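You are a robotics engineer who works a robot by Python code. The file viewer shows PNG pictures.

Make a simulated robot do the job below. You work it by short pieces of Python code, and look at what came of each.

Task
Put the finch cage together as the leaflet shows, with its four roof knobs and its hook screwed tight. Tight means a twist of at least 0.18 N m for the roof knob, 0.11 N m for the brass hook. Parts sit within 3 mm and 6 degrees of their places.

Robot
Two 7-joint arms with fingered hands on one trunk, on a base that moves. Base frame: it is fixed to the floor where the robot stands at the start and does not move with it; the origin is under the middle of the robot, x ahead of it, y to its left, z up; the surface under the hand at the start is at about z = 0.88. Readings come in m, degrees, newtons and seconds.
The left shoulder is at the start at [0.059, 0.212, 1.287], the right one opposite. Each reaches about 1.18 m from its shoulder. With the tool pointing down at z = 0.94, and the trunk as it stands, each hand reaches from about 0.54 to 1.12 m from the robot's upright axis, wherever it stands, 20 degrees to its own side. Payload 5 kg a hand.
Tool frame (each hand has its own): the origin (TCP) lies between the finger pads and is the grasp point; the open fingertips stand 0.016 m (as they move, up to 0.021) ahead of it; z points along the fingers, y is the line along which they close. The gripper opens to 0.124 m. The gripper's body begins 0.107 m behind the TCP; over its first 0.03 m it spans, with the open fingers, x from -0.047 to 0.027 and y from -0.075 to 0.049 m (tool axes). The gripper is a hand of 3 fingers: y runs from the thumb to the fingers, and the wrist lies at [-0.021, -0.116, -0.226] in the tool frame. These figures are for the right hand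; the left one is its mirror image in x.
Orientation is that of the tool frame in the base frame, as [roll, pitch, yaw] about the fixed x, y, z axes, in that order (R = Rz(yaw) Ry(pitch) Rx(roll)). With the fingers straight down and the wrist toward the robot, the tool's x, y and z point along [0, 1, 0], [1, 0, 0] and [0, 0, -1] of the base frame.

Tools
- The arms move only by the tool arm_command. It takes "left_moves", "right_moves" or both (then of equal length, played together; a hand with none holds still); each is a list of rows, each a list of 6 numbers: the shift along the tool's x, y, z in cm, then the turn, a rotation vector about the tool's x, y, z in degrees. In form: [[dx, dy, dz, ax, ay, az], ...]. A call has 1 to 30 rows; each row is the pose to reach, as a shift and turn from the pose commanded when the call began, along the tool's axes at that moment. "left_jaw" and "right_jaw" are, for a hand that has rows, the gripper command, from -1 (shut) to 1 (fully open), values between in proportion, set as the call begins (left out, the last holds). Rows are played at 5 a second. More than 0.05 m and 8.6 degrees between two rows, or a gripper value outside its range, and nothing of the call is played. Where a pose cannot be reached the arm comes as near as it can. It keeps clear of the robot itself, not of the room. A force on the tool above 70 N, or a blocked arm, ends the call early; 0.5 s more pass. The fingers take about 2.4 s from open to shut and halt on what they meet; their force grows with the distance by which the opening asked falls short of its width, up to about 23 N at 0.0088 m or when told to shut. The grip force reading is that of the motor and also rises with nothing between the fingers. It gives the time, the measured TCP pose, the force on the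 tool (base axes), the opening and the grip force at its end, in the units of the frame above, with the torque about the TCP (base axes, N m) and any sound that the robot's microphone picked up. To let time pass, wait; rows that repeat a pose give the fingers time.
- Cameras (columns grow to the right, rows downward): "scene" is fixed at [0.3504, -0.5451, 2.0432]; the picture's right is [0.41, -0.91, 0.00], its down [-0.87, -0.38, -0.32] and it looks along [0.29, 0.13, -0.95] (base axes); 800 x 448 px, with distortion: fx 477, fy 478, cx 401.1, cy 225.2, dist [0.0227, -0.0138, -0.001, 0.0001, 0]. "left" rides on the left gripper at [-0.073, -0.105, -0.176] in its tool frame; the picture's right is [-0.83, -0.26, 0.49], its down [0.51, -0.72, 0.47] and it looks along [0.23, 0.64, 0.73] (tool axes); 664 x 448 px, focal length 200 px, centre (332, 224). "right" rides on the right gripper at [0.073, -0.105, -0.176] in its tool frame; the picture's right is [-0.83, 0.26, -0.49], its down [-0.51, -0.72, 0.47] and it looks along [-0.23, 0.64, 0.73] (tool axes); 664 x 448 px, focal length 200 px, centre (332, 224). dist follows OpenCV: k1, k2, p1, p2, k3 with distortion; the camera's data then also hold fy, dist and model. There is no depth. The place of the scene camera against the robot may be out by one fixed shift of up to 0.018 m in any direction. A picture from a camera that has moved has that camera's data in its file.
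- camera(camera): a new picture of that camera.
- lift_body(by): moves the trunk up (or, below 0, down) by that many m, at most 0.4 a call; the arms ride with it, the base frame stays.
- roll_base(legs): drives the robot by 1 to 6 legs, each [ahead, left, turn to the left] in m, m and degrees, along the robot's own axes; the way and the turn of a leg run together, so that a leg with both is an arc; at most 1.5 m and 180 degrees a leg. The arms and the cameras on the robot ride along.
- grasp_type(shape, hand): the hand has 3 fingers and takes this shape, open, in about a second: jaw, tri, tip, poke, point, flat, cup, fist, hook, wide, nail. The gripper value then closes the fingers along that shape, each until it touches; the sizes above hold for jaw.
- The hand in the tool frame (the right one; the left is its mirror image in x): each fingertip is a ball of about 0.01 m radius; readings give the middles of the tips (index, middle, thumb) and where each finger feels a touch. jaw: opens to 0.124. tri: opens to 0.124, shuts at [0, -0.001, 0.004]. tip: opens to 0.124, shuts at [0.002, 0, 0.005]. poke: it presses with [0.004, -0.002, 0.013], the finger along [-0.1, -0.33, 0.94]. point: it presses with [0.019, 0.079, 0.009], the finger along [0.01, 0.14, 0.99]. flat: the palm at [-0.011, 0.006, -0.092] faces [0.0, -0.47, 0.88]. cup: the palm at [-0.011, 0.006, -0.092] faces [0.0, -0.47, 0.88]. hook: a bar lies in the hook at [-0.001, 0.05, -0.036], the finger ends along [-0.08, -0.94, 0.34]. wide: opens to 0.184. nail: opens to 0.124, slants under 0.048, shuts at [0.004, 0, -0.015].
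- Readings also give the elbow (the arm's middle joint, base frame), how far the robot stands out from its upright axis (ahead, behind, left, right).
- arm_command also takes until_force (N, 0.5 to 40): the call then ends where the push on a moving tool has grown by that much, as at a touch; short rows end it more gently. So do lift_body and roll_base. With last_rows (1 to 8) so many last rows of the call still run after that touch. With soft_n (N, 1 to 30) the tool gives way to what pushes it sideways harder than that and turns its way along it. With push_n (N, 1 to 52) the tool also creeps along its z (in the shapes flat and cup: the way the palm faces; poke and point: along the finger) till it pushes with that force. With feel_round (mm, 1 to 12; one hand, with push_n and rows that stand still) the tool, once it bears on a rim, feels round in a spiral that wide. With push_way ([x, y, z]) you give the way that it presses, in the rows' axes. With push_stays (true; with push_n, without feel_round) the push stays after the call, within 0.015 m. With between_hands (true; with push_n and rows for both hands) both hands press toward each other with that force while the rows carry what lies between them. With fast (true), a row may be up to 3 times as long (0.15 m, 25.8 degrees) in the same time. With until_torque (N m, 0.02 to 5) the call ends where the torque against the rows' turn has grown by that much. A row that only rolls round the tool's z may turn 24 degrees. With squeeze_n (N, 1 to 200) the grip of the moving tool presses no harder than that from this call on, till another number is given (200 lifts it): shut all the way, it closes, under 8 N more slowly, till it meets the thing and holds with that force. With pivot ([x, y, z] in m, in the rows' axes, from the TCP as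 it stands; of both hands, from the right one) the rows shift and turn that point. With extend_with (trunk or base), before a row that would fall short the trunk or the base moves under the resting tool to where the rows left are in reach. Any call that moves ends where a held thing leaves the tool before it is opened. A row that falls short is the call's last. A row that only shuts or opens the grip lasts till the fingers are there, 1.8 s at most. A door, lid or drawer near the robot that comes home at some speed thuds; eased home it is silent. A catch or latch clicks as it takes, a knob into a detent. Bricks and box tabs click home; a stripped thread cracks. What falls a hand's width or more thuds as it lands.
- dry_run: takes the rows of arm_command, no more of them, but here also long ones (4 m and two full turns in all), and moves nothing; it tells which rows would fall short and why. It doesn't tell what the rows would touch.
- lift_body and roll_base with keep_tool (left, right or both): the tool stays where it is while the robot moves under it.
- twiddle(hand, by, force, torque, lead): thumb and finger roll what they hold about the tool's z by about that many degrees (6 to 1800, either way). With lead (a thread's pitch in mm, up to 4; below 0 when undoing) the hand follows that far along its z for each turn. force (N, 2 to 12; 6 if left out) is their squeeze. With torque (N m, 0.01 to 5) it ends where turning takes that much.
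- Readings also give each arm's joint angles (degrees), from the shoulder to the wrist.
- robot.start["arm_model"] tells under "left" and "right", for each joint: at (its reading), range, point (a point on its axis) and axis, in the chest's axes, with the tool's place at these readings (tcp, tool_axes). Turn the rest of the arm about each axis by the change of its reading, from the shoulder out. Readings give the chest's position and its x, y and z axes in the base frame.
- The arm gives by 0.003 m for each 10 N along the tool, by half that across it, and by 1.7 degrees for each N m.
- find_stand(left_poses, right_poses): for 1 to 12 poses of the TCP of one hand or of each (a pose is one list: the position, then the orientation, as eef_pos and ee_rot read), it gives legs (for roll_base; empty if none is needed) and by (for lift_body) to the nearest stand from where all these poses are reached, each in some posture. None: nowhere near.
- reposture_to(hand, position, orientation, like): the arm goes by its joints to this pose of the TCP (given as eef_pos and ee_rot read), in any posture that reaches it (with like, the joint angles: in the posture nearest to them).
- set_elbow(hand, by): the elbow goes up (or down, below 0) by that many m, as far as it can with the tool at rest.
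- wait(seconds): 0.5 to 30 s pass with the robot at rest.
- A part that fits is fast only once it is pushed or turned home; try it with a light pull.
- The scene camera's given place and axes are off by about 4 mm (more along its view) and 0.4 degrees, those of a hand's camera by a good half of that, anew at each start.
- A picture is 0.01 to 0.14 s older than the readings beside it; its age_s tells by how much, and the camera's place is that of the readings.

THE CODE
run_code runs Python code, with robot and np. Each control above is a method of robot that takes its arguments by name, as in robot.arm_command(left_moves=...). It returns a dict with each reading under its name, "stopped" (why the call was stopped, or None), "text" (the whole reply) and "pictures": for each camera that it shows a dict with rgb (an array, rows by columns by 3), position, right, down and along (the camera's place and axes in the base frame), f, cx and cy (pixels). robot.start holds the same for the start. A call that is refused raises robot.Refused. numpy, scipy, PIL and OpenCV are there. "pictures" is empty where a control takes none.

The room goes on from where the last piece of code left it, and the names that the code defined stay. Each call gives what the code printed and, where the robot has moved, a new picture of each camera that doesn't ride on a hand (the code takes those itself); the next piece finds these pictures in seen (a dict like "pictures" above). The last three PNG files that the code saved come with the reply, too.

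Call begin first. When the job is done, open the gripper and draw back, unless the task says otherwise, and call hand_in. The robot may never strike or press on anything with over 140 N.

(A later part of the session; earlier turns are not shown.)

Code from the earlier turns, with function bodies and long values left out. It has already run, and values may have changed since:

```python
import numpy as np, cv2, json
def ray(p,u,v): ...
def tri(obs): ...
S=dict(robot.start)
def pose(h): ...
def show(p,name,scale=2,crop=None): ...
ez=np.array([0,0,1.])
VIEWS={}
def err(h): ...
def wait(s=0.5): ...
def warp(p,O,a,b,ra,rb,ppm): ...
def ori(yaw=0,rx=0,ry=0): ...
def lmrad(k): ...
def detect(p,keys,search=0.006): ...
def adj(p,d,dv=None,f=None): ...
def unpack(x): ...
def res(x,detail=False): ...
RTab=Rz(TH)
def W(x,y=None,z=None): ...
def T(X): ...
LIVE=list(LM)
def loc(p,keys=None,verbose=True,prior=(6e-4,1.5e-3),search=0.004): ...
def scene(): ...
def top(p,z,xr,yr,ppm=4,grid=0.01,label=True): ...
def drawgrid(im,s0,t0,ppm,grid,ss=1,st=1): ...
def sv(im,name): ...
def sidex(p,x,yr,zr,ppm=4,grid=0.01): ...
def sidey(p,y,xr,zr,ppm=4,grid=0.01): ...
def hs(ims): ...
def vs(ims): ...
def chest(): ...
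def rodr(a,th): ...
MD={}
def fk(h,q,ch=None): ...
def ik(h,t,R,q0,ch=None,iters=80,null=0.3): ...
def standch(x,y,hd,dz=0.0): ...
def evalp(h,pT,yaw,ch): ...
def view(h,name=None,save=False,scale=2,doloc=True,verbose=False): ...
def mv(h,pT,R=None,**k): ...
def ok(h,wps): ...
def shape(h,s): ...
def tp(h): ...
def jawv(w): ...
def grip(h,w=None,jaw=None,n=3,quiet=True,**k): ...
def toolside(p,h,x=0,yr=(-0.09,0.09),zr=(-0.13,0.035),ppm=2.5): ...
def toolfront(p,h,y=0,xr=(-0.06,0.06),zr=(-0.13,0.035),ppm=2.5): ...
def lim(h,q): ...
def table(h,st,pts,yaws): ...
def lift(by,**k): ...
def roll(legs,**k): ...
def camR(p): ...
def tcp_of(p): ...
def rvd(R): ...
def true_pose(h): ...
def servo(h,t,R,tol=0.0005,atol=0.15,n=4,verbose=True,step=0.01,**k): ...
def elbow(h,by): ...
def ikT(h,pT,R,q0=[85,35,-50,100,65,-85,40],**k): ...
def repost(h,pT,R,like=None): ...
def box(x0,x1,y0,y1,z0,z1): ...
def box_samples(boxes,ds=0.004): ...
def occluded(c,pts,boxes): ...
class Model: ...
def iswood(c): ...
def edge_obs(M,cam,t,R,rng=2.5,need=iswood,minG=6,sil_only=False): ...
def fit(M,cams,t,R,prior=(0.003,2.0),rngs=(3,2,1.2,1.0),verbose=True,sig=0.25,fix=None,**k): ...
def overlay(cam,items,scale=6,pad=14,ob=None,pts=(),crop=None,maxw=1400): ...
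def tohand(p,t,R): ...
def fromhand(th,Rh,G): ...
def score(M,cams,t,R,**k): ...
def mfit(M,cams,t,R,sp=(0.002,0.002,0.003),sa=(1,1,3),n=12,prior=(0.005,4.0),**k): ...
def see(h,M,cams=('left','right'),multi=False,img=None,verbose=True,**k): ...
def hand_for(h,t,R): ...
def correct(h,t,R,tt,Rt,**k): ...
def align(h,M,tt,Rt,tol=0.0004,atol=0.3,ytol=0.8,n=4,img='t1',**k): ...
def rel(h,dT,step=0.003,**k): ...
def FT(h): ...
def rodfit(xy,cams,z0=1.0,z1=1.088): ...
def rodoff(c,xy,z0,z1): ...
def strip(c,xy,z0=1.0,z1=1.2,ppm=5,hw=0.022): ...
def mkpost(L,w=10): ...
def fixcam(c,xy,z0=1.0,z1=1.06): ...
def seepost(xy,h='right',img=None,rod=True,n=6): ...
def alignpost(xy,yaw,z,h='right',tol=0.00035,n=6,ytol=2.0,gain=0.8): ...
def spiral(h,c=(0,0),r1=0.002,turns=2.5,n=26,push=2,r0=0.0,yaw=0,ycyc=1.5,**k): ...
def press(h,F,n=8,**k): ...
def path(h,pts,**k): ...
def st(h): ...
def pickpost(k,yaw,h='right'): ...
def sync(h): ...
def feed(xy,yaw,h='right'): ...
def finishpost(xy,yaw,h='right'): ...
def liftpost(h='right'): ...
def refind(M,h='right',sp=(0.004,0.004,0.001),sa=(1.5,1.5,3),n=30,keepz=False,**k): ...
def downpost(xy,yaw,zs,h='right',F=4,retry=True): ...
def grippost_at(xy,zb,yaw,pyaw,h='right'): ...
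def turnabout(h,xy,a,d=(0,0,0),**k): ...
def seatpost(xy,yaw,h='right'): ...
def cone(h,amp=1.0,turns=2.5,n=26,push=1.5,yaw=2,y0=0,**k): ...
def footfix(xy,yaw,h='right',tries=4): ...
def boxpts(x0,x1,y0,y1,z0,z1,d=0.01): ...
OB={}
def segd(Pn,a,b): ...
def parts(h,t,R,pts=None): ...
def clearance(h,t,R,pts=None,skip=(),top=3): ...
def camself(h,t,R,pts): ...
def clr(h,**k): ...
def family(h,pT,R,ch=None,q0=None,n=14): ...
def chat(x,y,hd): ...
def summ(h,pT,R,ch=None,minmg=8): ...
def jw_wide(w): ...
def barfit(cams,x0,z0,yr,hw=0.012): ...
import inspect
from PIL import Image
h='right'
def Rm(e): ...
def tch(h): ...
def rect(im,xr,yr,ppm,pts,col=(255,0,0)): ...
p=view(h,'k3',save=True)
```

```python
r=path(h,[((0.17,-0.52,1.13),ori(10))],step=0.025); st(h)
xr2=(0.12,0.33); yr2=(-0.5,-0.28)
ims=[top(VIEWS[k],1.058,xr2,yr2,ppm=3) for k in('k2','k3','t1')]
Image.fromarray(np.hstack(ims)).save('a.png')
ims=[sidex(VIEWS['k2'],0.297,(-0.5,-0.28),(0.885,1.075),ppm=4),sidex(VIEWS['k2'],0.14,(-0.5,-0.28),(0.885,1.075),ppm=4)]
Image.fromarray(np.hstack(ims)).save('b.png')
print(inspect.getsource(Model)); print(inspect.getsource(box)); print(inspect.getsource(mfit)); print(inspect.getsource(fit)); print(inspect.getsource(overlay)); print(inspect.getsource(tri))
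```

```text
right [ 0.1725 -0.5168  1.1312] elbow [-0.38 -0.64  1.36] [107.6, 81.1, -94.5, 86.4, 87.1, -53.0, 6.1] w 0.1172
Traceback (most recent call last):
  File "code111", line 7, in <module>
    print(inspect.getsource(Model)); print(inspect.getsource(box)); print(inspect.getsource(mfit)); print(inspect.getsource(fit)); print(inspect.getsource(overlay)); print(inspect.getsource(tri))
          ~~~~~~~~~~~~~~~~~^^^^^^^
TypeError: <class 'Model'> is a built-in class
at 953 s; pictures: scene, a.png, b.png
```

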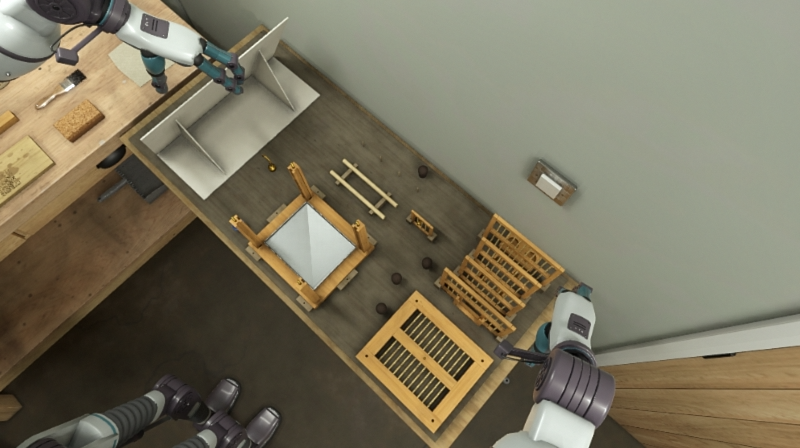

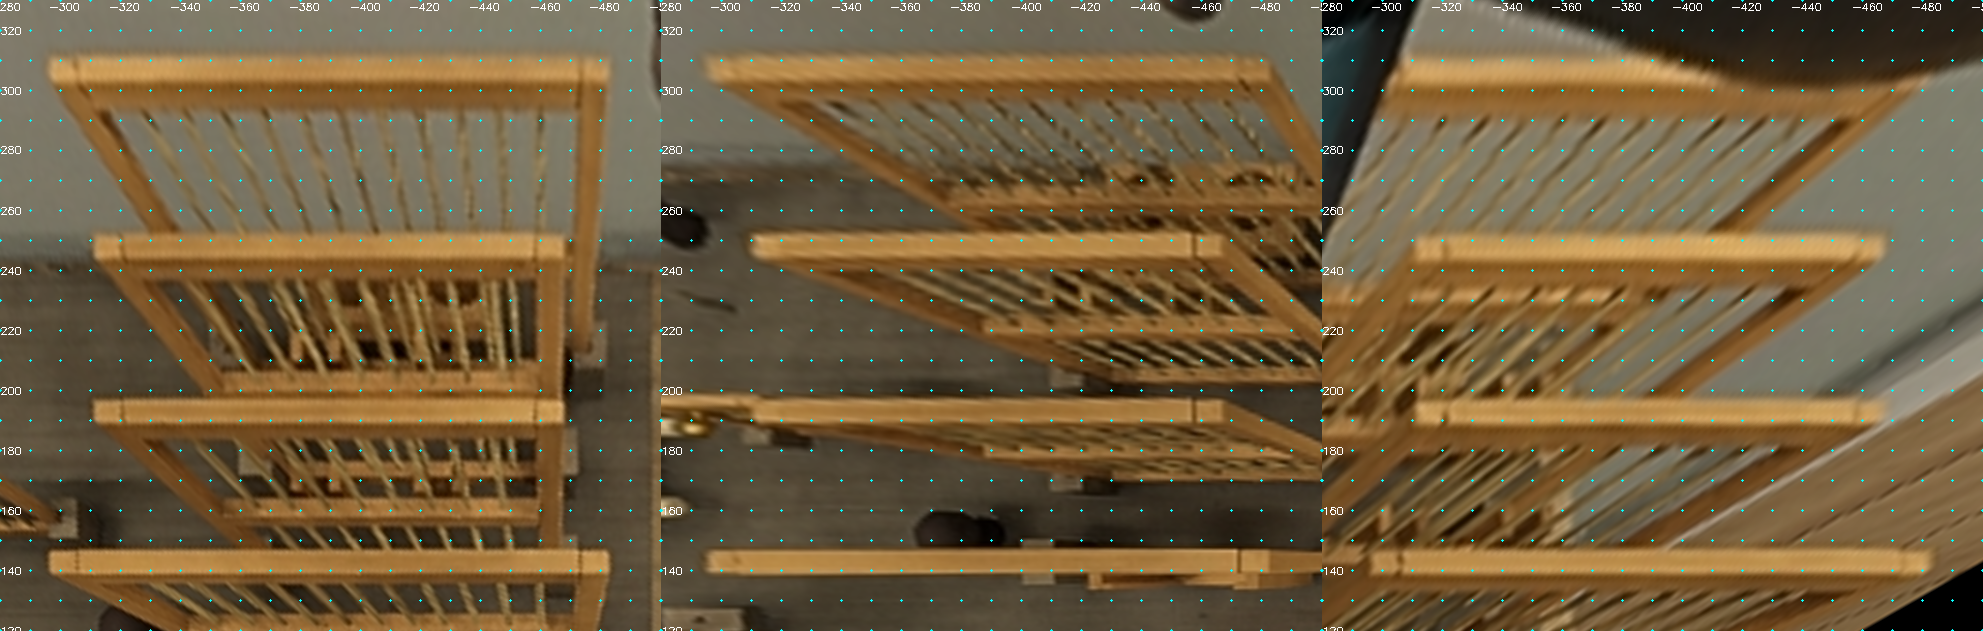

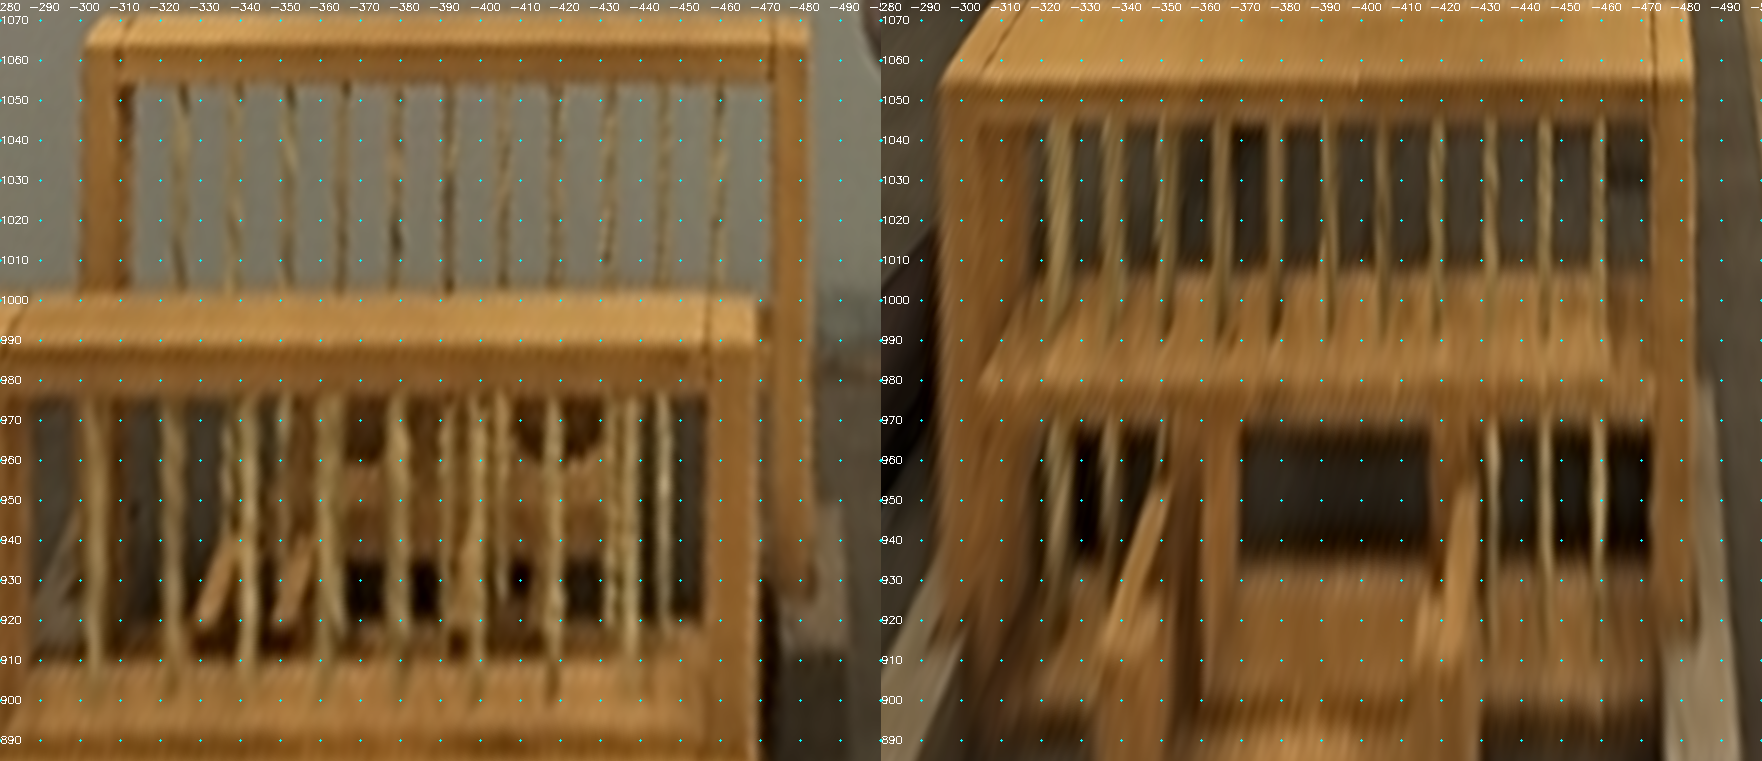

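```python
import time
for k,(x,wd) in dict(back=(0.307,0.0925),side2=(0.248,0.0775),side1=(0.193,0.0775),front=(0.143,0.0925)).items():
    OB[k]=np.array([[x+dx,y,z] for dx in(-0.0035,0.0035) for y in np.linspace(-0.3895-wd,-0.3895+wd,12) for z in np.linspace(0.895,1.058,8)])
def best(h,pT,R,ch,seeds=None):
    res=[]
    for q0 in seeds or ([90,40,-70,90,80,-70,0],[110,50,-90,100,30,-90,130],[110,50,-90,80,120,-80,-110]):
        q0=np.array(q0,float)
        f=family(h,pT,R,ch,q0=q0,n=8)
        if len(f[0])>1: res+=f
    if not res: return None
    return max(res,key=lambda o:min(o[3][0]*1000,o[1]*1.5,o[4]*1000+15))
print(MD['left']['rng'],S['left_joint angles'])
t0=time.time()
for (x,y,hd) in [(-0.55,-0.3,35),(-0.5,-0.5,50),(-0.45,-0.7,60)]:
    ch=chat(x,y,hd)
    for hh in('left','right'):
        for lean in(0,15):
            b=best(hh,(0.085,0,1.225),ori(180,lean,0),ch)
            print((x,y,hd),hh,lean,None if b is None else b)
print(time.time()-t0)
```

```text
[[ -66.  170.]
 [ -23.  147.]
 [-147.  147.]
 [   2.  144.]
 [-164.  164.]
 [-115.  115.]
 [-172.  172.]] [88.9, 46.0, -54.9, 100.6, 87.0, -78.9, -4.3]
(-0.55, -0.3, 35) left 0 None
(-0.55, -0.3, 35) left 15 (1.55, 4, 6, (np.float64(0.117), 'wrist', 'wall'), 0.073, array([ 133.,  -17., -138.,   53.,  145., -110., -164.]))
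(-0.55, -0.3, 35) right 0 (1.52, 11, 5, (np.float64(0.117), 'wrist', 'wall'), -0.001, array([ 129.,   28., -123.,   74.,  153.,  -91., -111.]))
(-0.55, -0.3, 35) right 15 (1.49, 15, 5, (np.float64(0.117), 'wrist', 'wall'), 0.014, array([ 125.,   37., -113.,   82.,  148.,  -82., -115.]))
(-0.5, -0.5, 50) left 0 None
(-0.5, -0.5, 50) left 15 None
(-0.5, -0.5, 50) right 0 (1.5, 9, 5, (np.float64(0.117), 'wrist', 'wall'), -0.009, array([ 125.,   25., -123.,   62.,  155.,  -89., -104.]))
(-0.5, -0.5, 50) right 15 (1.47, 17, 5, (np.float64(0.117), 'wrist', 'wall'), 0.008, array([ 122.,   35., -111.,   73.,  147.,  -78., -107.]))
(-0.45, -0.7, 60) left 0 None
(-0.45, -0.7, 60) left 15 None
(-0.45, -0.7, 60) right 0 None
(-0.45, -0.7, 60) right 15 (1.45, 15, 5, (np.float64(0.117), 'wrist', 'wall'), 0.003, array([ 117.,   22., -110.,   46.,  149.,  -82., -107.]))
3.630349636077881
at 953 s; pictures: none, as the robot has not moved
```

```python
t0=time.time()
def sc(b): return -99 if b is None else min(b[3][0]*1000,b[1]*1.5,b[4]*1000+15)
SEED={'right':([125,30,-120,75,150,-88,-110],),'left':([125,30,-120,75,150,-88,-110],[125,30,-120,75,150,-88,110],[125,30,120,75,-150,-88,110])}
print(MD['left']['at'],MD['right']['at'])
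out=[]
for x in(-0.62,-0.5):
  for y in(-0.3,-0.15,0.0):
    for hd in(10,30,50,70):
        ch=chat(x,y,hd)
        b=best('right',(0.085,0,1.225),ori(180,0,0),ch,SEED['right']); b2=best('right',(0.085,0,1.065),ori(180,0,0),ch,SEED['right'])
        print(x,y,hd,None if b is None else (b[0],b[1],b[2],b[4]),None if b2 is None else (b2[0],b2[1],b2[2],float(b2[3][0]),b2[4]))
print(time.time()-t0)
```

```text
[  93.97    7.54  -41.31   84.78   28.13 -105.99   41.73] [  8.09  62.41  49.91 132.74  74.31 -97.68  20.14]
-0.62 -0.3 10 None (1.32, 3, 6, 0.088, 0.026)
-0.62 -0.3 30 (1.49, 13, 6, 0.003) (1.4, 21, 6, 0.088, 0.013)
-0.62 -0.3 50 (1.53, 11, 5, 0.004) (1.44, 16, 3, 0.088, 0.017)
-0.62 -0.3 70 (1.46, 0, 3, -0.019) (1.39, 18, 3, 0.088, -0.002)
-0.62 -0.15 10 (1.51, 10, 6, 0.019) (1.41, 19, 6, 0.088, 0.027)
-0.62 -0.15 30 (1.51, 16, 6, 0.006) (1.42, 25, 6, 0.088, 0.017)
-0.62 -0.15 50 (1.51, 6, 3, -0.001) (1.43, 13, 3, 0.088, 0.014)
-0.62 -0.15 70 (1.55, 16, 5, 0.01) (1.46, 27, 5, 0.088, 0.021)
-0.62 0.0 10 (1.54, 13, 6, 0.029) (1.44, 21, 6, 0.088, 0.035)
-0.62 0.0 30 (1.52, 14, 6, 0.012) (1.43, 22, 3, 0.088, 0.022)
-0.62 0.0 50 (1.42, 4, 3, -0.014) (1.36, 17, 6, 0.088, 0.003)
-0.62 0.0 70 (1.55, 17, 6, 0.019) (1.48, 30, 5, 0.088, 0.033)
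-0.5 -0.3 10 (1.49, 14, 5, -0.005) (1.4, 21, 2, 0.088, 0.006)
-0.5 -0.3 30 (1.54, 8, 5, 0.001) (1.45, 16, 5, 0.088, 0.015)
-0.5 -0.3 50 (1.56, 8, 3, 0.004) (1.43, 23, 3, 0.088, 0.008)
-0.5 -0.3 70 (1.45, 0, 3, -0.026) (1.39, 13, 3, 0.088, -0.004)
-0.5 -0.15 10 (1.52, 15, 5, -0.0) (1.43, 24, 5, 0.088, 0.012)
-0.5 -0.15 30 (1.55, 12, 5, 0.004) (1.47, 19, 3, 0.088, 0.019)
-0.5 -0.15 50 (1.52, 2, 3, -0.008) (1.41, 21, 3, 0.088, 0.001)
-0.5 -0.15 70 (1.58, 13, 5, 0.008) (1.48, 26, 4, 0.088, 0.021)
-0.5 0.0 10 (1.54, 17, 5, 0.009) (1.45, 27, 3, 0.088, 0.019)
-0.5 0.0 30 (1.54, 11, 3, 0.004) (1.46, 14, 3, 0.088, 0.018)
-0.5 0.0 50 (1.36, 8, 6, -0.037) (1.39, 26, 4, 0.088, -0.002)
-0.5 0.0 70 (1.61, 13, 2, 0.023) (1.47, 20, 4, 0.088, 0.019)
9.546725511550903
at 953 s; pictures: none, as the robot has not moved
```

```python
for pT in [(0.085,0,1.25),(0.0,-0.05,1.25)]:
  print(pT)
  for yw in (0,45,70,90,110,130,150,180):
    f=family('right',pT,ori(yw),None,q0=np.array([125,40,-110,90,60+yw*0.5,-88,80-yw*1.1]),n=8)
    if len(f[0])==1: print(yw,f); continue
    print(yw,[(o[0],o[1],o[2],o[4]) for o in f[-5:]], f[-1][5])
```

```text
(0.085, 0, 1.25)
0 [(1.47, 31, 4, 0.156), (1.53, 31, 4, 0.159), (1.59, 21, 3, 0.16), (1.65, 9, 3, 0.159), (1.7, 0, 3, 0.155)] [ 159.   25. -147.  113.   88.  -45.   88.]
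45 [(1.45, 35, 4, 0.118), (1.5, 35, 3, 0.119), (1.56, 22, 3, 0.12), (1.61, 10, 3, 0.119), (1.66, 0, 3, 0.116)] [ 156.   34. -147.  108.  117.  -27.   16.]
70 [(1.43, 43, 4, 0.075), (1.48, 40, 3, 0.078), (1.53, 27, 3, 0.079), (1.58, 15, 3, 0.08), (1.62, 6, 3, 0.079)] [ 150.   38. -141.  101.  144.  -35.  -33.]
90 [(1.52, 26, 5, 0.043), (1.57, 15, 5, 0.045), (1.61, 3, 5, 0.046), (1.62, 0, 5, 0.047), (1.62, 0, 5, 0.047)] [ 148.   34. -144.   94.  164.  -46.  -66.]
110 [(1.53, 14, 5, 0.01), (1.58, 3, 5, 0.016), (1.59, 0, 5, 0.018), (1.59, 0, 5, 0.018), (1.59, 0, 5, 0.018)] [ 142.   33. -138.   86.  164.  -61.  -82.]
130 [(1.56, 5, 5, -0.004), (1.58, 0, 5, 0.002), (1.58, 0, 5, 0.002), (1.58, 0, 5, 0.002), (1.58, 0, 5, 0.002)] [ 138.   29. -135.   79.  164.  -76.  -98.]
150 [(1.39, 11, 6, -0.039), (1.45, 16, 6, -0.029), (1.49, 17, 5, -0.017), (1.54, 8, 5, -0.004), (1.58, 0, 5, 0.007)] [ 137.   24. -136.   73.  164.  -88. -115.]
180 [(1.6, 0, 5, 0.049), (1.6, 0, 5, 0.049), (1.6, 0, 5, 0.049), (1.6, 0, 5, 0.049), (1.6, 0, 5, 0.049)] [ 139.   13. -145.   69.  164. -100. -145.]
(0.0, -0.05, 1.25)
0 [(1.47, 17, 4, 0.157), (1.53, 17, 4, 0.16), (1.59, 17, 4, 0.161), (1.65, 8, 3, 0.161), (1.7, 0, 3, 0.158)] [ 165.   34. -147.  127.   81.  -50.   94.]
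45 [(1.41, 22, 4, 0.12), (1.45, 22, 4, 0.122), (1.5, 22, 4, 0.123), (1.55, 17, 3, 0.124), (1.61, 5, 3, 0.123)] [ 159.   49. -142.  122.   99.  -36.   28.]
70 [(1.43, 28, 4, 0.081), (1.48, 28, 4, 0.083), (1.52, 23, 3, 0.084), (1.57, 11, 3, 0.085), (1.62, 1, 3, 0.085)] [ 159.   47. -146.  115.  136.  -34.  -26.]
90 [(1.42, 35, 4, 0.044), (1.46, 35, 4, 0.046), (1.51, 27, 3, 0.049), (1.56, 15, 3, 0.051), (1.61, 4, 3, 0.053)] [ 154.   46. -143.  109.  151.  -45.  -56.]
110 [(1.52, 20, 5, 0.016), (1.57, 11, 5, 0.021), (1.62, 1, 5, 0.027), (1.62, 0, 5, 0.028), (1.62, 0, 5, 0.028)] [ 153.   40. -145.  102.  164.  -56.  -82.]
130 [(1.4, 27, 6, -0.026), (1.45, 26, 5, -0.019), (1.5, 19, 5, -0.011), (1.55, 11, 5, -0.002), (1.6, 2, 5, 0.009)] [ 147.   38. -139.   97.  162.  -70.  -95.]
150 [(1.38, 14, 6, -0.042), (1.44, 20, 6, -0.033), (1.49, 20, 5, -0.021), (1.54, 12, 5, -0.008), (1.59, 4, 5, 0.007)] [ 143.   35. -136.   92.  160.  -82. -110.]
180 [(1.65, 0, 3, 0.049), (1.65, 0, 3, 0.049), (1.65, 0, 3, 0.049), (1.65, 0, 3, 0.049), (1.65, 0, 3, 0.049)] [ 148.   21. -147.   89.  162.  -92. -142.]
at 953 s; pictures: none, as the robot has not moved
```

```python
def bst(h,pT,R,q0,ch=None,mm=12):
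    f=family(h,pT,R,ch,q0=np.array(q0,float),n=10)
    if len(f[0])==1: return None
    g=[o for o in f if o[1]>=mm]
    if not g: return None
    o=max(g,key=lambda o:o[4]); return (o[0],o[1],o[2],o[4],float(o[3][0]),o[3][1:])
for pT in [(0.085,0,1.26),(0.0,-0.2,1.26),(0.0,0.1,1.26),(-0.1,0.0,1.26),(0.18,0.0,1.11),(-0.01,-0.3,1.10),(-0.01,-0.38,1.10)]:
    for rx in(0,10):
        print(pT,rx,[ (yw,)+(lambda b:b[:4] if b else (None,))(bst('right',pT,ori(yw,rx,0),[135,35,-125,85,150,-80,-100])) for yw in(125,145,180)])
```

```text
(0.085, 0, 1.26) 0 [(125, 1.51, 16, 5, -0.013), (145, 1.49, 18, 5, -0.022), (180, None)]
(0.085, 0, 1.26) 10 [(125, 1.46, 17, 5, -0.009), (145, 1.45, 19, 5, -0.017), (180, 1.53, 12, 5, 0.034)]
(0.0, -0.2, 1.26) 0 [(125, 1.49, 20, 5, -0.021), (145, 1.54, 14, 3, -0.008), (180, None)]
(0.0, -0.2, 1.26) 10 [(125, 1.45, 17, 5, -0.017), (145, 1.5, 13, 5, -0.003), (180, 1.54, 12, 6, 0.039)]
(0.0, 0.1, 1.26) 0 [(125, 1.5, 21, 5, 0.004), (145, 1.53, 13, 5, -0.012), (180, 1.55, 13, 5, 0.007)]
(0.0, 0.1, 1.26) 10 [(125, 1.51, 13, 5, 0.016), (145, 1.48, 14, 5, -0.005), (180, 1.52, 15, 5, 0.013)]
(-0.1, 0.0, 1.26) 0 [(125, 1.55, 17, 5, 0.015), (145, 1.52, 17, 5, -0.01), (180, 1.55, 16, 5, -0.002)]
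(-0.1, 0.0, 1.26) 10 [(125, 1.5, 15, 5, 0.02), (145, 1.48, 17, 5, -0.003), (180, 1.51, 17, 5, 0.004)]
(0.18, 0.0, 1.11) 0 [(125, 1.42, 17, 5, -0.005), (145, 1.4, 21, 5, -0.002), (180, None)]
(0.18, 0.0, 1.11) 10 [(125, 1.38, 16, 5, 0.0), (145, 1.38, 20, 5, 0.005), (180, None)]
(-0.01, -0.3, 1.1) 0 [(125, 1.41, 23, 3, -0.006), (145, 1.42, 24, 6, 0.0), (180, 1.47, 12, 3, 0.045)]
(-0.01, -0.3, 1.1) 10 [(125, 1.42, 15, 3, 0.009), (145, 1.43, 17, 3, 0.02), (180, 1.45, 17, 3, 0.055)]
(-0.01, -0.38, 1.1) 0 [(125, 1.41, 18, 3, -0.006), (145, 1.41, 19, 6, 0.008), (180, None)]
(-0.01, -0.38, 1.1) 10 [(125, 1.39, 23, 3, 0.003), (145, 1.4, 18, 6, 0.019), (180, 1.44, 12, 6, 0.063)]
at 953 s; pictures: none, as the robot has not moved
```

```python
cl=T(view('left')['position']); C0=np.array([0.0,0.02,1.27]); u=RTab@(cl-C0); u/=np.linalg.norm(u)
zz=-ez-(-ez@u)*u; zz/=np.linalg.norm(zz); Rs=np.c_[u,np.cross(zz,u),zz]
ts=T(W(C0)+zz*0.07); print(cl,ts,summ('right',ts,Rs))
r=path('right',[((0.1,-0.3,1.2),ori(10)),(ts,Rs)],step=0.03); st('right'); clr('right')
SIL={}
for shp,w in [('jaw',0.03),('jaw',0.007)]:
    grip('right',w=w,n=2); wait(0.6)
    p=view('left'); SIL[shp,w]=(p,pose('right'),S['right_fingertips']); print(S['right_fingertips'])
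show(p,'l',2)
```

```text
[-0.0777  0.2901  1.4248] [-0.0093  0.0524  1.2087] elbow z 1.05..1.56 best (1.1, 18, 4, (np.float64(0.097), 'elbow', 'table'), 0.142)
right [-0.0119  0.0531  1.2104] elbow [-0.21 -0.53  1.38] [108.4, 57.1, -90.0, 125.5, 69.0, -53.3, 80.3] w 0.1172
  clear right [(0.198, 'palm', 'postFL'), (0.204, 'palm', 'postFR'), (0.216, 'wrist', 'postNR')] camself 0.156
[[0.0087, 0.0247, 0.0055], [-0.015, 0.0243, 0.0056], [0.0004, -0.0259, 0.0028]]
[[0.0082, 0.0129, 0.0052], [-0.0151, 0.0129, 0.0051], [-0.0007, -0.0141, 0.0037]]
at 966 s; pictures: scene, l.png
```

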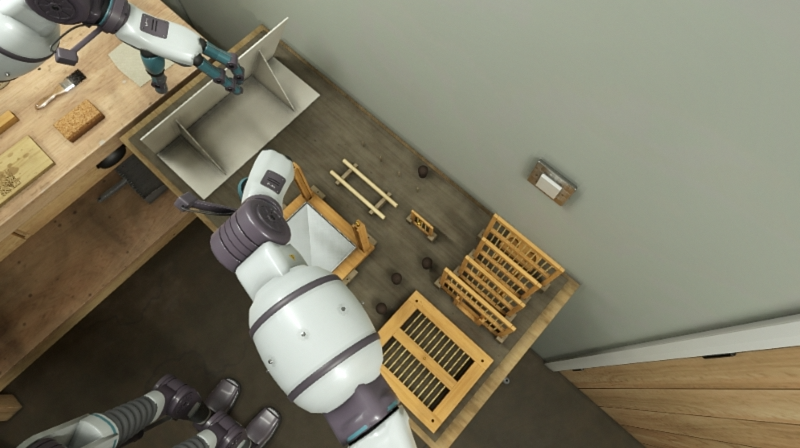

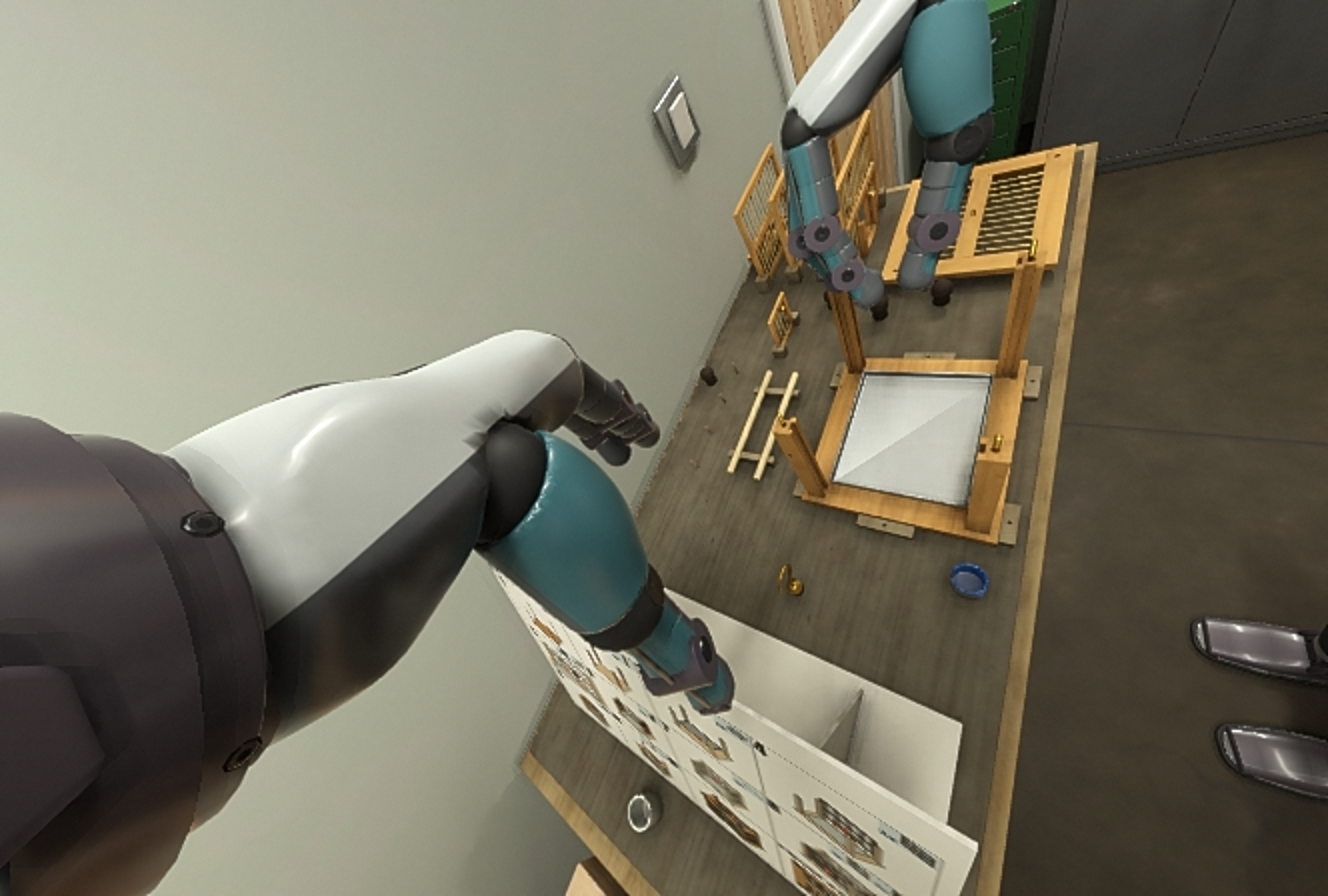

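```python
shape('right','tip'); sync('right')
for shp,w in [('tip',0.04),('tip',0.007)]:
    grip('right',w=w,n=2); wait(0.6)
    p=view('left'); SIL[shp,w]=(p,pose('right'),S['right_fingertips']); print(S['right_fingertips'])
ims=[]
for k,(p,(t,R),f) in SIL.items():
    im=warp(p,t,R[:,1],R[:,2],(-0.08,0.08),(-0.15,0.03),3).copy(); drawgrid(im,-0.08,-0.15,3,0.01); ims.append(im)
Image.fromarray(np.hstack(ims)).save('a.png')
```

```text
[[0.0009, 0.0297, 0.0041], [-0.0129, -0.0047, -0.0559], [0.0001, -0.0308, 0.0039]]
[[0.0026, 0.0142, 0.0054], [-0.0132, -0.0054, -0.0573], [0.0003, -0.0149, 0.0035]]
at 975 s; pictures: scene, a.png
```

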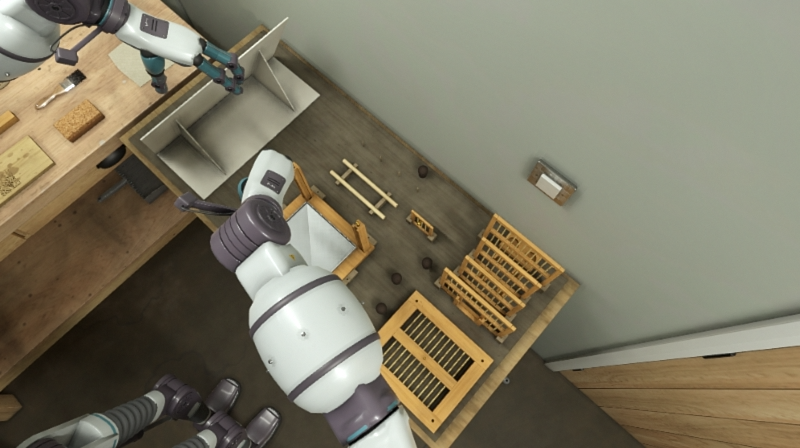

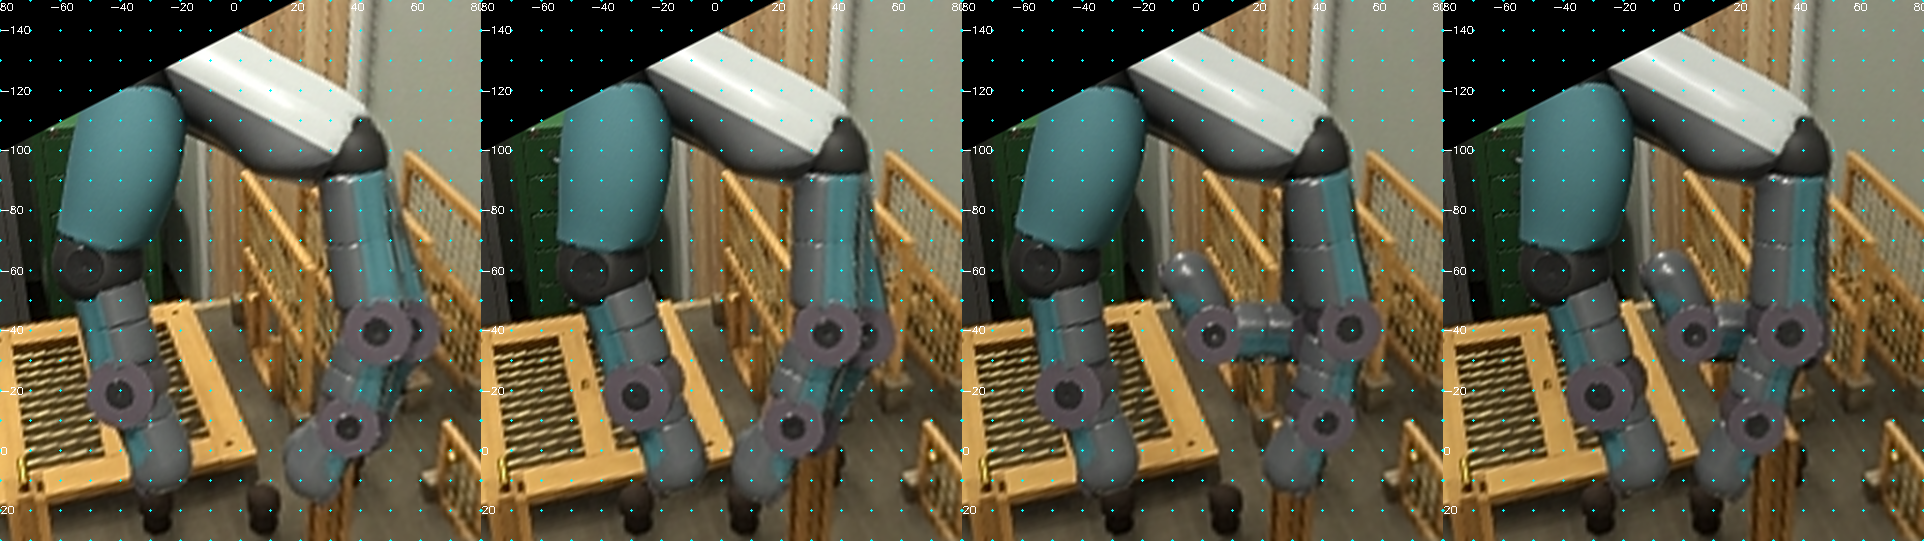

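```python
def tri2(lst):
    A=np.zeros((3,3));b=np.zeros(3);rs=[]
    for k,uv in lst:
        p=VIEWS[k] if isinstance(k,str) else k
        d=ray(p,np.array(uv,float)/2); d=np.array(d).reshape(-1)[-3:]; d=d/np.linalg.norm(d); M=np.eye(3)-np.outer(d,d); A+=M;b+=M@p['position']; rs.append((M,p['position']))
    X=np.linalg.solve(A,b); return T(X),round(max(np.linalg.norm(M@(X-o)) for M,o in rs)*1000,1)
```

```text
at 975 s; pictures: none, as the robot has not moved
```

```python
def tri2(*lst):
    X,e=tri([(VIEWS[k] if isinstance(k,str) else k,u/2,v/2) for k,u,v in lst]); return T(X),e
print('plate',tri2(('k2',622,20),('k3',803,119),('k1',820,197)),tri2(('k2',727,118),('k3',860,196),('k1',898,252)),tri2(('k2',577,160),('k3',727,229),('k1',742,290)))
print('rocker',tri2(('k2',630,73),('k3',787,151),('k1',828,238)),tri2(('k2',682,121),('k3',812,190),('k1',867,265)),tri2(('k2',648,203),('k3',761,265),('k1',815,315)),tri2(('k2',601,159),('k3',741,222),('k1',775,290)))
a=sidey(VIEWS['k3'],-0.482,(0.12,0.39),(0.88,1.08),ppm=4)
Image.fromarray(a).save('a.png')
```

```text
plate (array([ 0.3734, -0.3062,  1.2363]), [0.6, 0.4, 0.8]) (array([ 0.3731, -0.3915,  1.2368]), [0.6, 0.7, 1.2]) (array([ 0.3741, -0.3061,  1.1504]), [0.6, 1.1, 0.7])
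rocker (array([ 0.362 , -0.3266,  1.2214]), [1.1, 0.9, 0.6]) (array([ 0.3611, -0.3695,  1.2214]), [1.2, 0.8, 1.1]) (array([ 0.3645, -0.3728,  1.1665]), [0.5, 0.5, 0.6]) (array([ 0.3661, -0.326 ,  1.1676]), [1.6, 1.3, 0.8])
at 975 s; pictures: a.png
```

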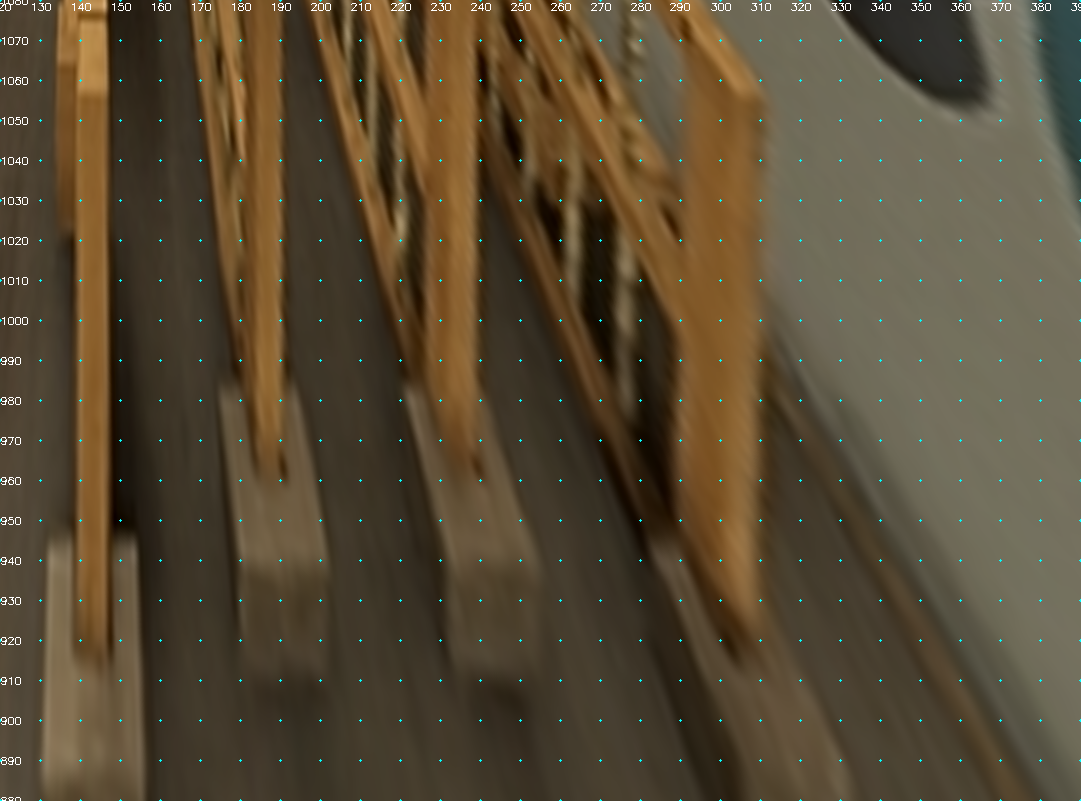

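```python
for pT in [(0,0,1.11),(0,0,1.18),(0,0,1.24),(0.085,0,1.24)]:
    for rx in(0,6):
        print(pT,rx,[ (yw,)+(lambda b:b[:4] if b else (None,))(bst('right',pT,ori(yw,rx,0),[135,35,-125,85,150,-80,-100],mm=9)) for yw in(110,130,150,165,180)])
print(summ('left',(0.21,0.217,1.05),ori(-45)))
```

```text
(0, 0, 1.11) 0 [(110, 1.51, 15, 3, 0.045), (130, 1.49, 17, 5, 0.019), (150, 1.52, 10, 5, 0.021), (165, 1.5, 16, 5, 0.019), (180, 1.53, 13, 3, 0.038)]
(0, 0, 1.11) 6 [(110, 1.48, 16, 5, 0.046), (130, 1.46, 17, 5, 0.021), (150, 1.5, 10, 5, 0.025), (165, 1.48, 16, 5, 0.024), (180, 1.52, 15, 5, 0.043)]
(0, 0, 1.18) 0 [(110, 1.55, 14, 5, 0.036), (130, 1.52, 14, 5, 0.011), (150, 1.51, 16, 5, -0.001), (165, 1.54, 12, 5, 0.013), (180, 1.57, 10, 5, 0.035)]
(0, 0, 1.18) 6 [(110, 1.52, 13, 5, 0.038), (130, 1.49, 14, 5, 0.013), (150, 1.48, 16, 5, 0.003), (165, 1.52, 13, 5, 0.018), (180, 1.56, 11, 5, 0.039)]
(0, 0, 1.24) 0 [(110, 1.58, 11, 5, 0.029), (130, 1.55, 11, 5, 0.003), (150, 1.54, 12, 5, -0.008), (165, 1.57, 9, 5, 0.008), (180, 1.55, 15, 5, 0.015)]
(0, 0, 1.24) 6 [(110, 1.54, 11, 5, 0.03), (130, 1.52, 11, 5, 0.006), (150, 1.51, 13, 5, -0.004), (165, 1.55, 10, 5, 0.012), (180, 1.53, 16, 5, 0.019)]
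(0.085, 0, 1.24) 0 [(110, 1.53, 14, 5, 0.012), (130, 1.5, 15, 5, -0.012), (150, 1.49, 18, 5, -0.016), (165, 1.52, 14, 5, 0.005), (180, 1.55, 11, 6, 0.03)]
(0.085, 0, 1.24) 6 [(110, 1.5, 15, 5, 0.014), (130, 1.48, 15, 5, -0.01), (150, 1.52, 9, 5, 0.001), (165, 1.5, 15, 5, 0.008), (180, 1.53, 13, 6, 0.033)]
elbow z 1.22..1.47 best (1.27, 54, 2, (0.034, 'wrist', 'leaflet'), 0.069)
at 975 s; pictures: none, as the robot has not moved
```

```python
h='right'
grip('left',w=0.004,n=1)
shape('right','jaw'); sync(h); grip(h,w=0.02,n=1)
r=path(h,[((0,0,1.2),ori(20)),((0,0,1.12),ori(75))],step=0.03); st(h); clr(h)
elbow(h,1.48-T(S['right_elbow'])[2]); clr(h)
for yw in(100,120):
    r=path(h,[((0,0,1.12),ori(yw))]); st(h); clr(h); print(err(h))
```

```text
right [0.0001 0.0005 1.12  ] elbow [-0.2  -0.52  1.37] [107.0, 55.4, -95.9, 114.5, 95.8, -49.7, -8.1] w 0.0201
  clear right [(0.133, 'palm', 'postFL'), (0.147, 'palm', 'postNL'), (0.157, 'palm', 'postFR')] camself 0.086
elbow None [-0.2038 -0.4918  1.4798] [130.1, 50.5, -124.4, 114.7, 108.2, -34.7, -12.7] (array([ 0.6, -0.9,  1. ]), array([ 0.17, -0.11, -0.02]))
  clear right [(0.132, 'palm', 'postFL'), (0.146, 'palm', 'postNL'), (0.156, 'palm', 'postFR')] camself 0.093
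right [ 0.0016 -0.0002  1.118 ] elbow [-0.18 -0.48  1.43] [119.3, 49.6, -112.7, 106.1, 126.0, -49.9, -50.1] w 0.0201
  clear right [(0.135, 'palm', 'postFL'), (0.137, 'palm', 'postNL'), (0.155, 'palm', 'postFR')] camself 0.048
(array([ 1.4, -0.7, -2. ]), array([0.31, 0.06, 0.28]))
right [ 0.0018 -0.0003  1.1185] elbow [-0.16 -0.46  1.42] [115.5, 46.2, -107.9, 99.7, 132.6, -63.1, -70.3] w 0.0201
  clear right [(0.135, 'palm', 'postNL'), (0.14, 'palm', 'postFL'), (0.155, 'palm', 'postFR')] camself 0.015
(array([ 1.6, -0.9, -1.5]), array([ 0.39,  0.08, -0.12]))
at 995 s; pictures: scene
```

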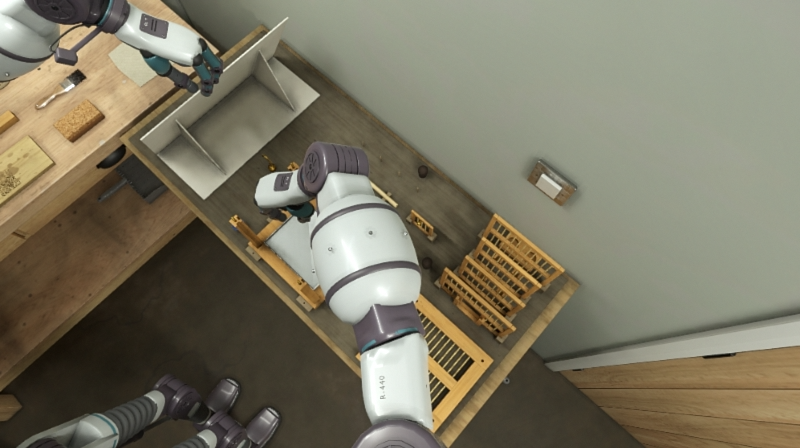

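```python
t0=S['time']
elbow(h,1.51-T(S['right_elbow'])[2]); clr(h); print(S['time']-t0)
for yw in(140,160,180):
    r=path(h,[((0,0,1.12),ori(yw))],astep=8,hold=0); st(h); clr(h); print(err(h),S['time']-t0)
    if yw==160: view('right','r',save=True)
view('left','l',save=True);
```

```text
elbow None [-0.1676 -0.4203  1.5124] [131.7, 39.9, -130.5, 99.9, 150.0, -54.5, -82.9] (array([1.9, 0.5, 1.6]), array([0.29, 0.06, 0.08]))
  clear right [(0.137, 'palm', 'postNL'), (0.141, 'palm', 'postFL'), (0.157, 'palm', 'postFR')] camself 0.031
1.5
right [ 0.0019 -0.      1.1191] elbow [-0.14 -0.41  1.46] [120.5, 39.3, -116.6, 93.7, 142.1, -72.0, -92.5] w 0.0201
  clear right [(0.133, 'palm', 'postNL'), (0.145, 'palm', 'postFL'), (0.155, 'palm', 'postNR')] camself 0.003
(array([ 1.8, -0.7, -0.9]), array([0.46, 0.4 , 0.18])) 2.5
right [0.0016 0.0011 1.1188] elbow [-0.12 -0.37  1.45] [118.7, 35.1, -114.2, 89.9, 140.0, -83.9, -106.9] w 0.0201
  clear right [(0.134, 'palm', 'postNL'), (0.149, 'palm', 'postNR'), (0.152, 'palm', 'postFL')] camself 0.001
(array([ 1.8,  0.5, -1.2]), array([ 0.5 , -0.01,  0.08])) 3.6000000000000227
right [ 0.001  -0.0005  1.118 ] elbow [-0.11 -0.34  1.45] [117.8, 30.8, -113.8, 87.3, 136.5, -93.9, -121.4] w 0.0201
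  clear right [(0.136, 'palm', 'postNL'), (0.142, 'palm', 'postNR'), (0.155, 'palm', 'postFL')] camself 0.013
(array([ 0.8, -0.8, -2. ]), array([ 0.32,  0.32, -0.12])) 4.7000000000000455
at 1000 s; pictures: scene, r.png, l.png
```

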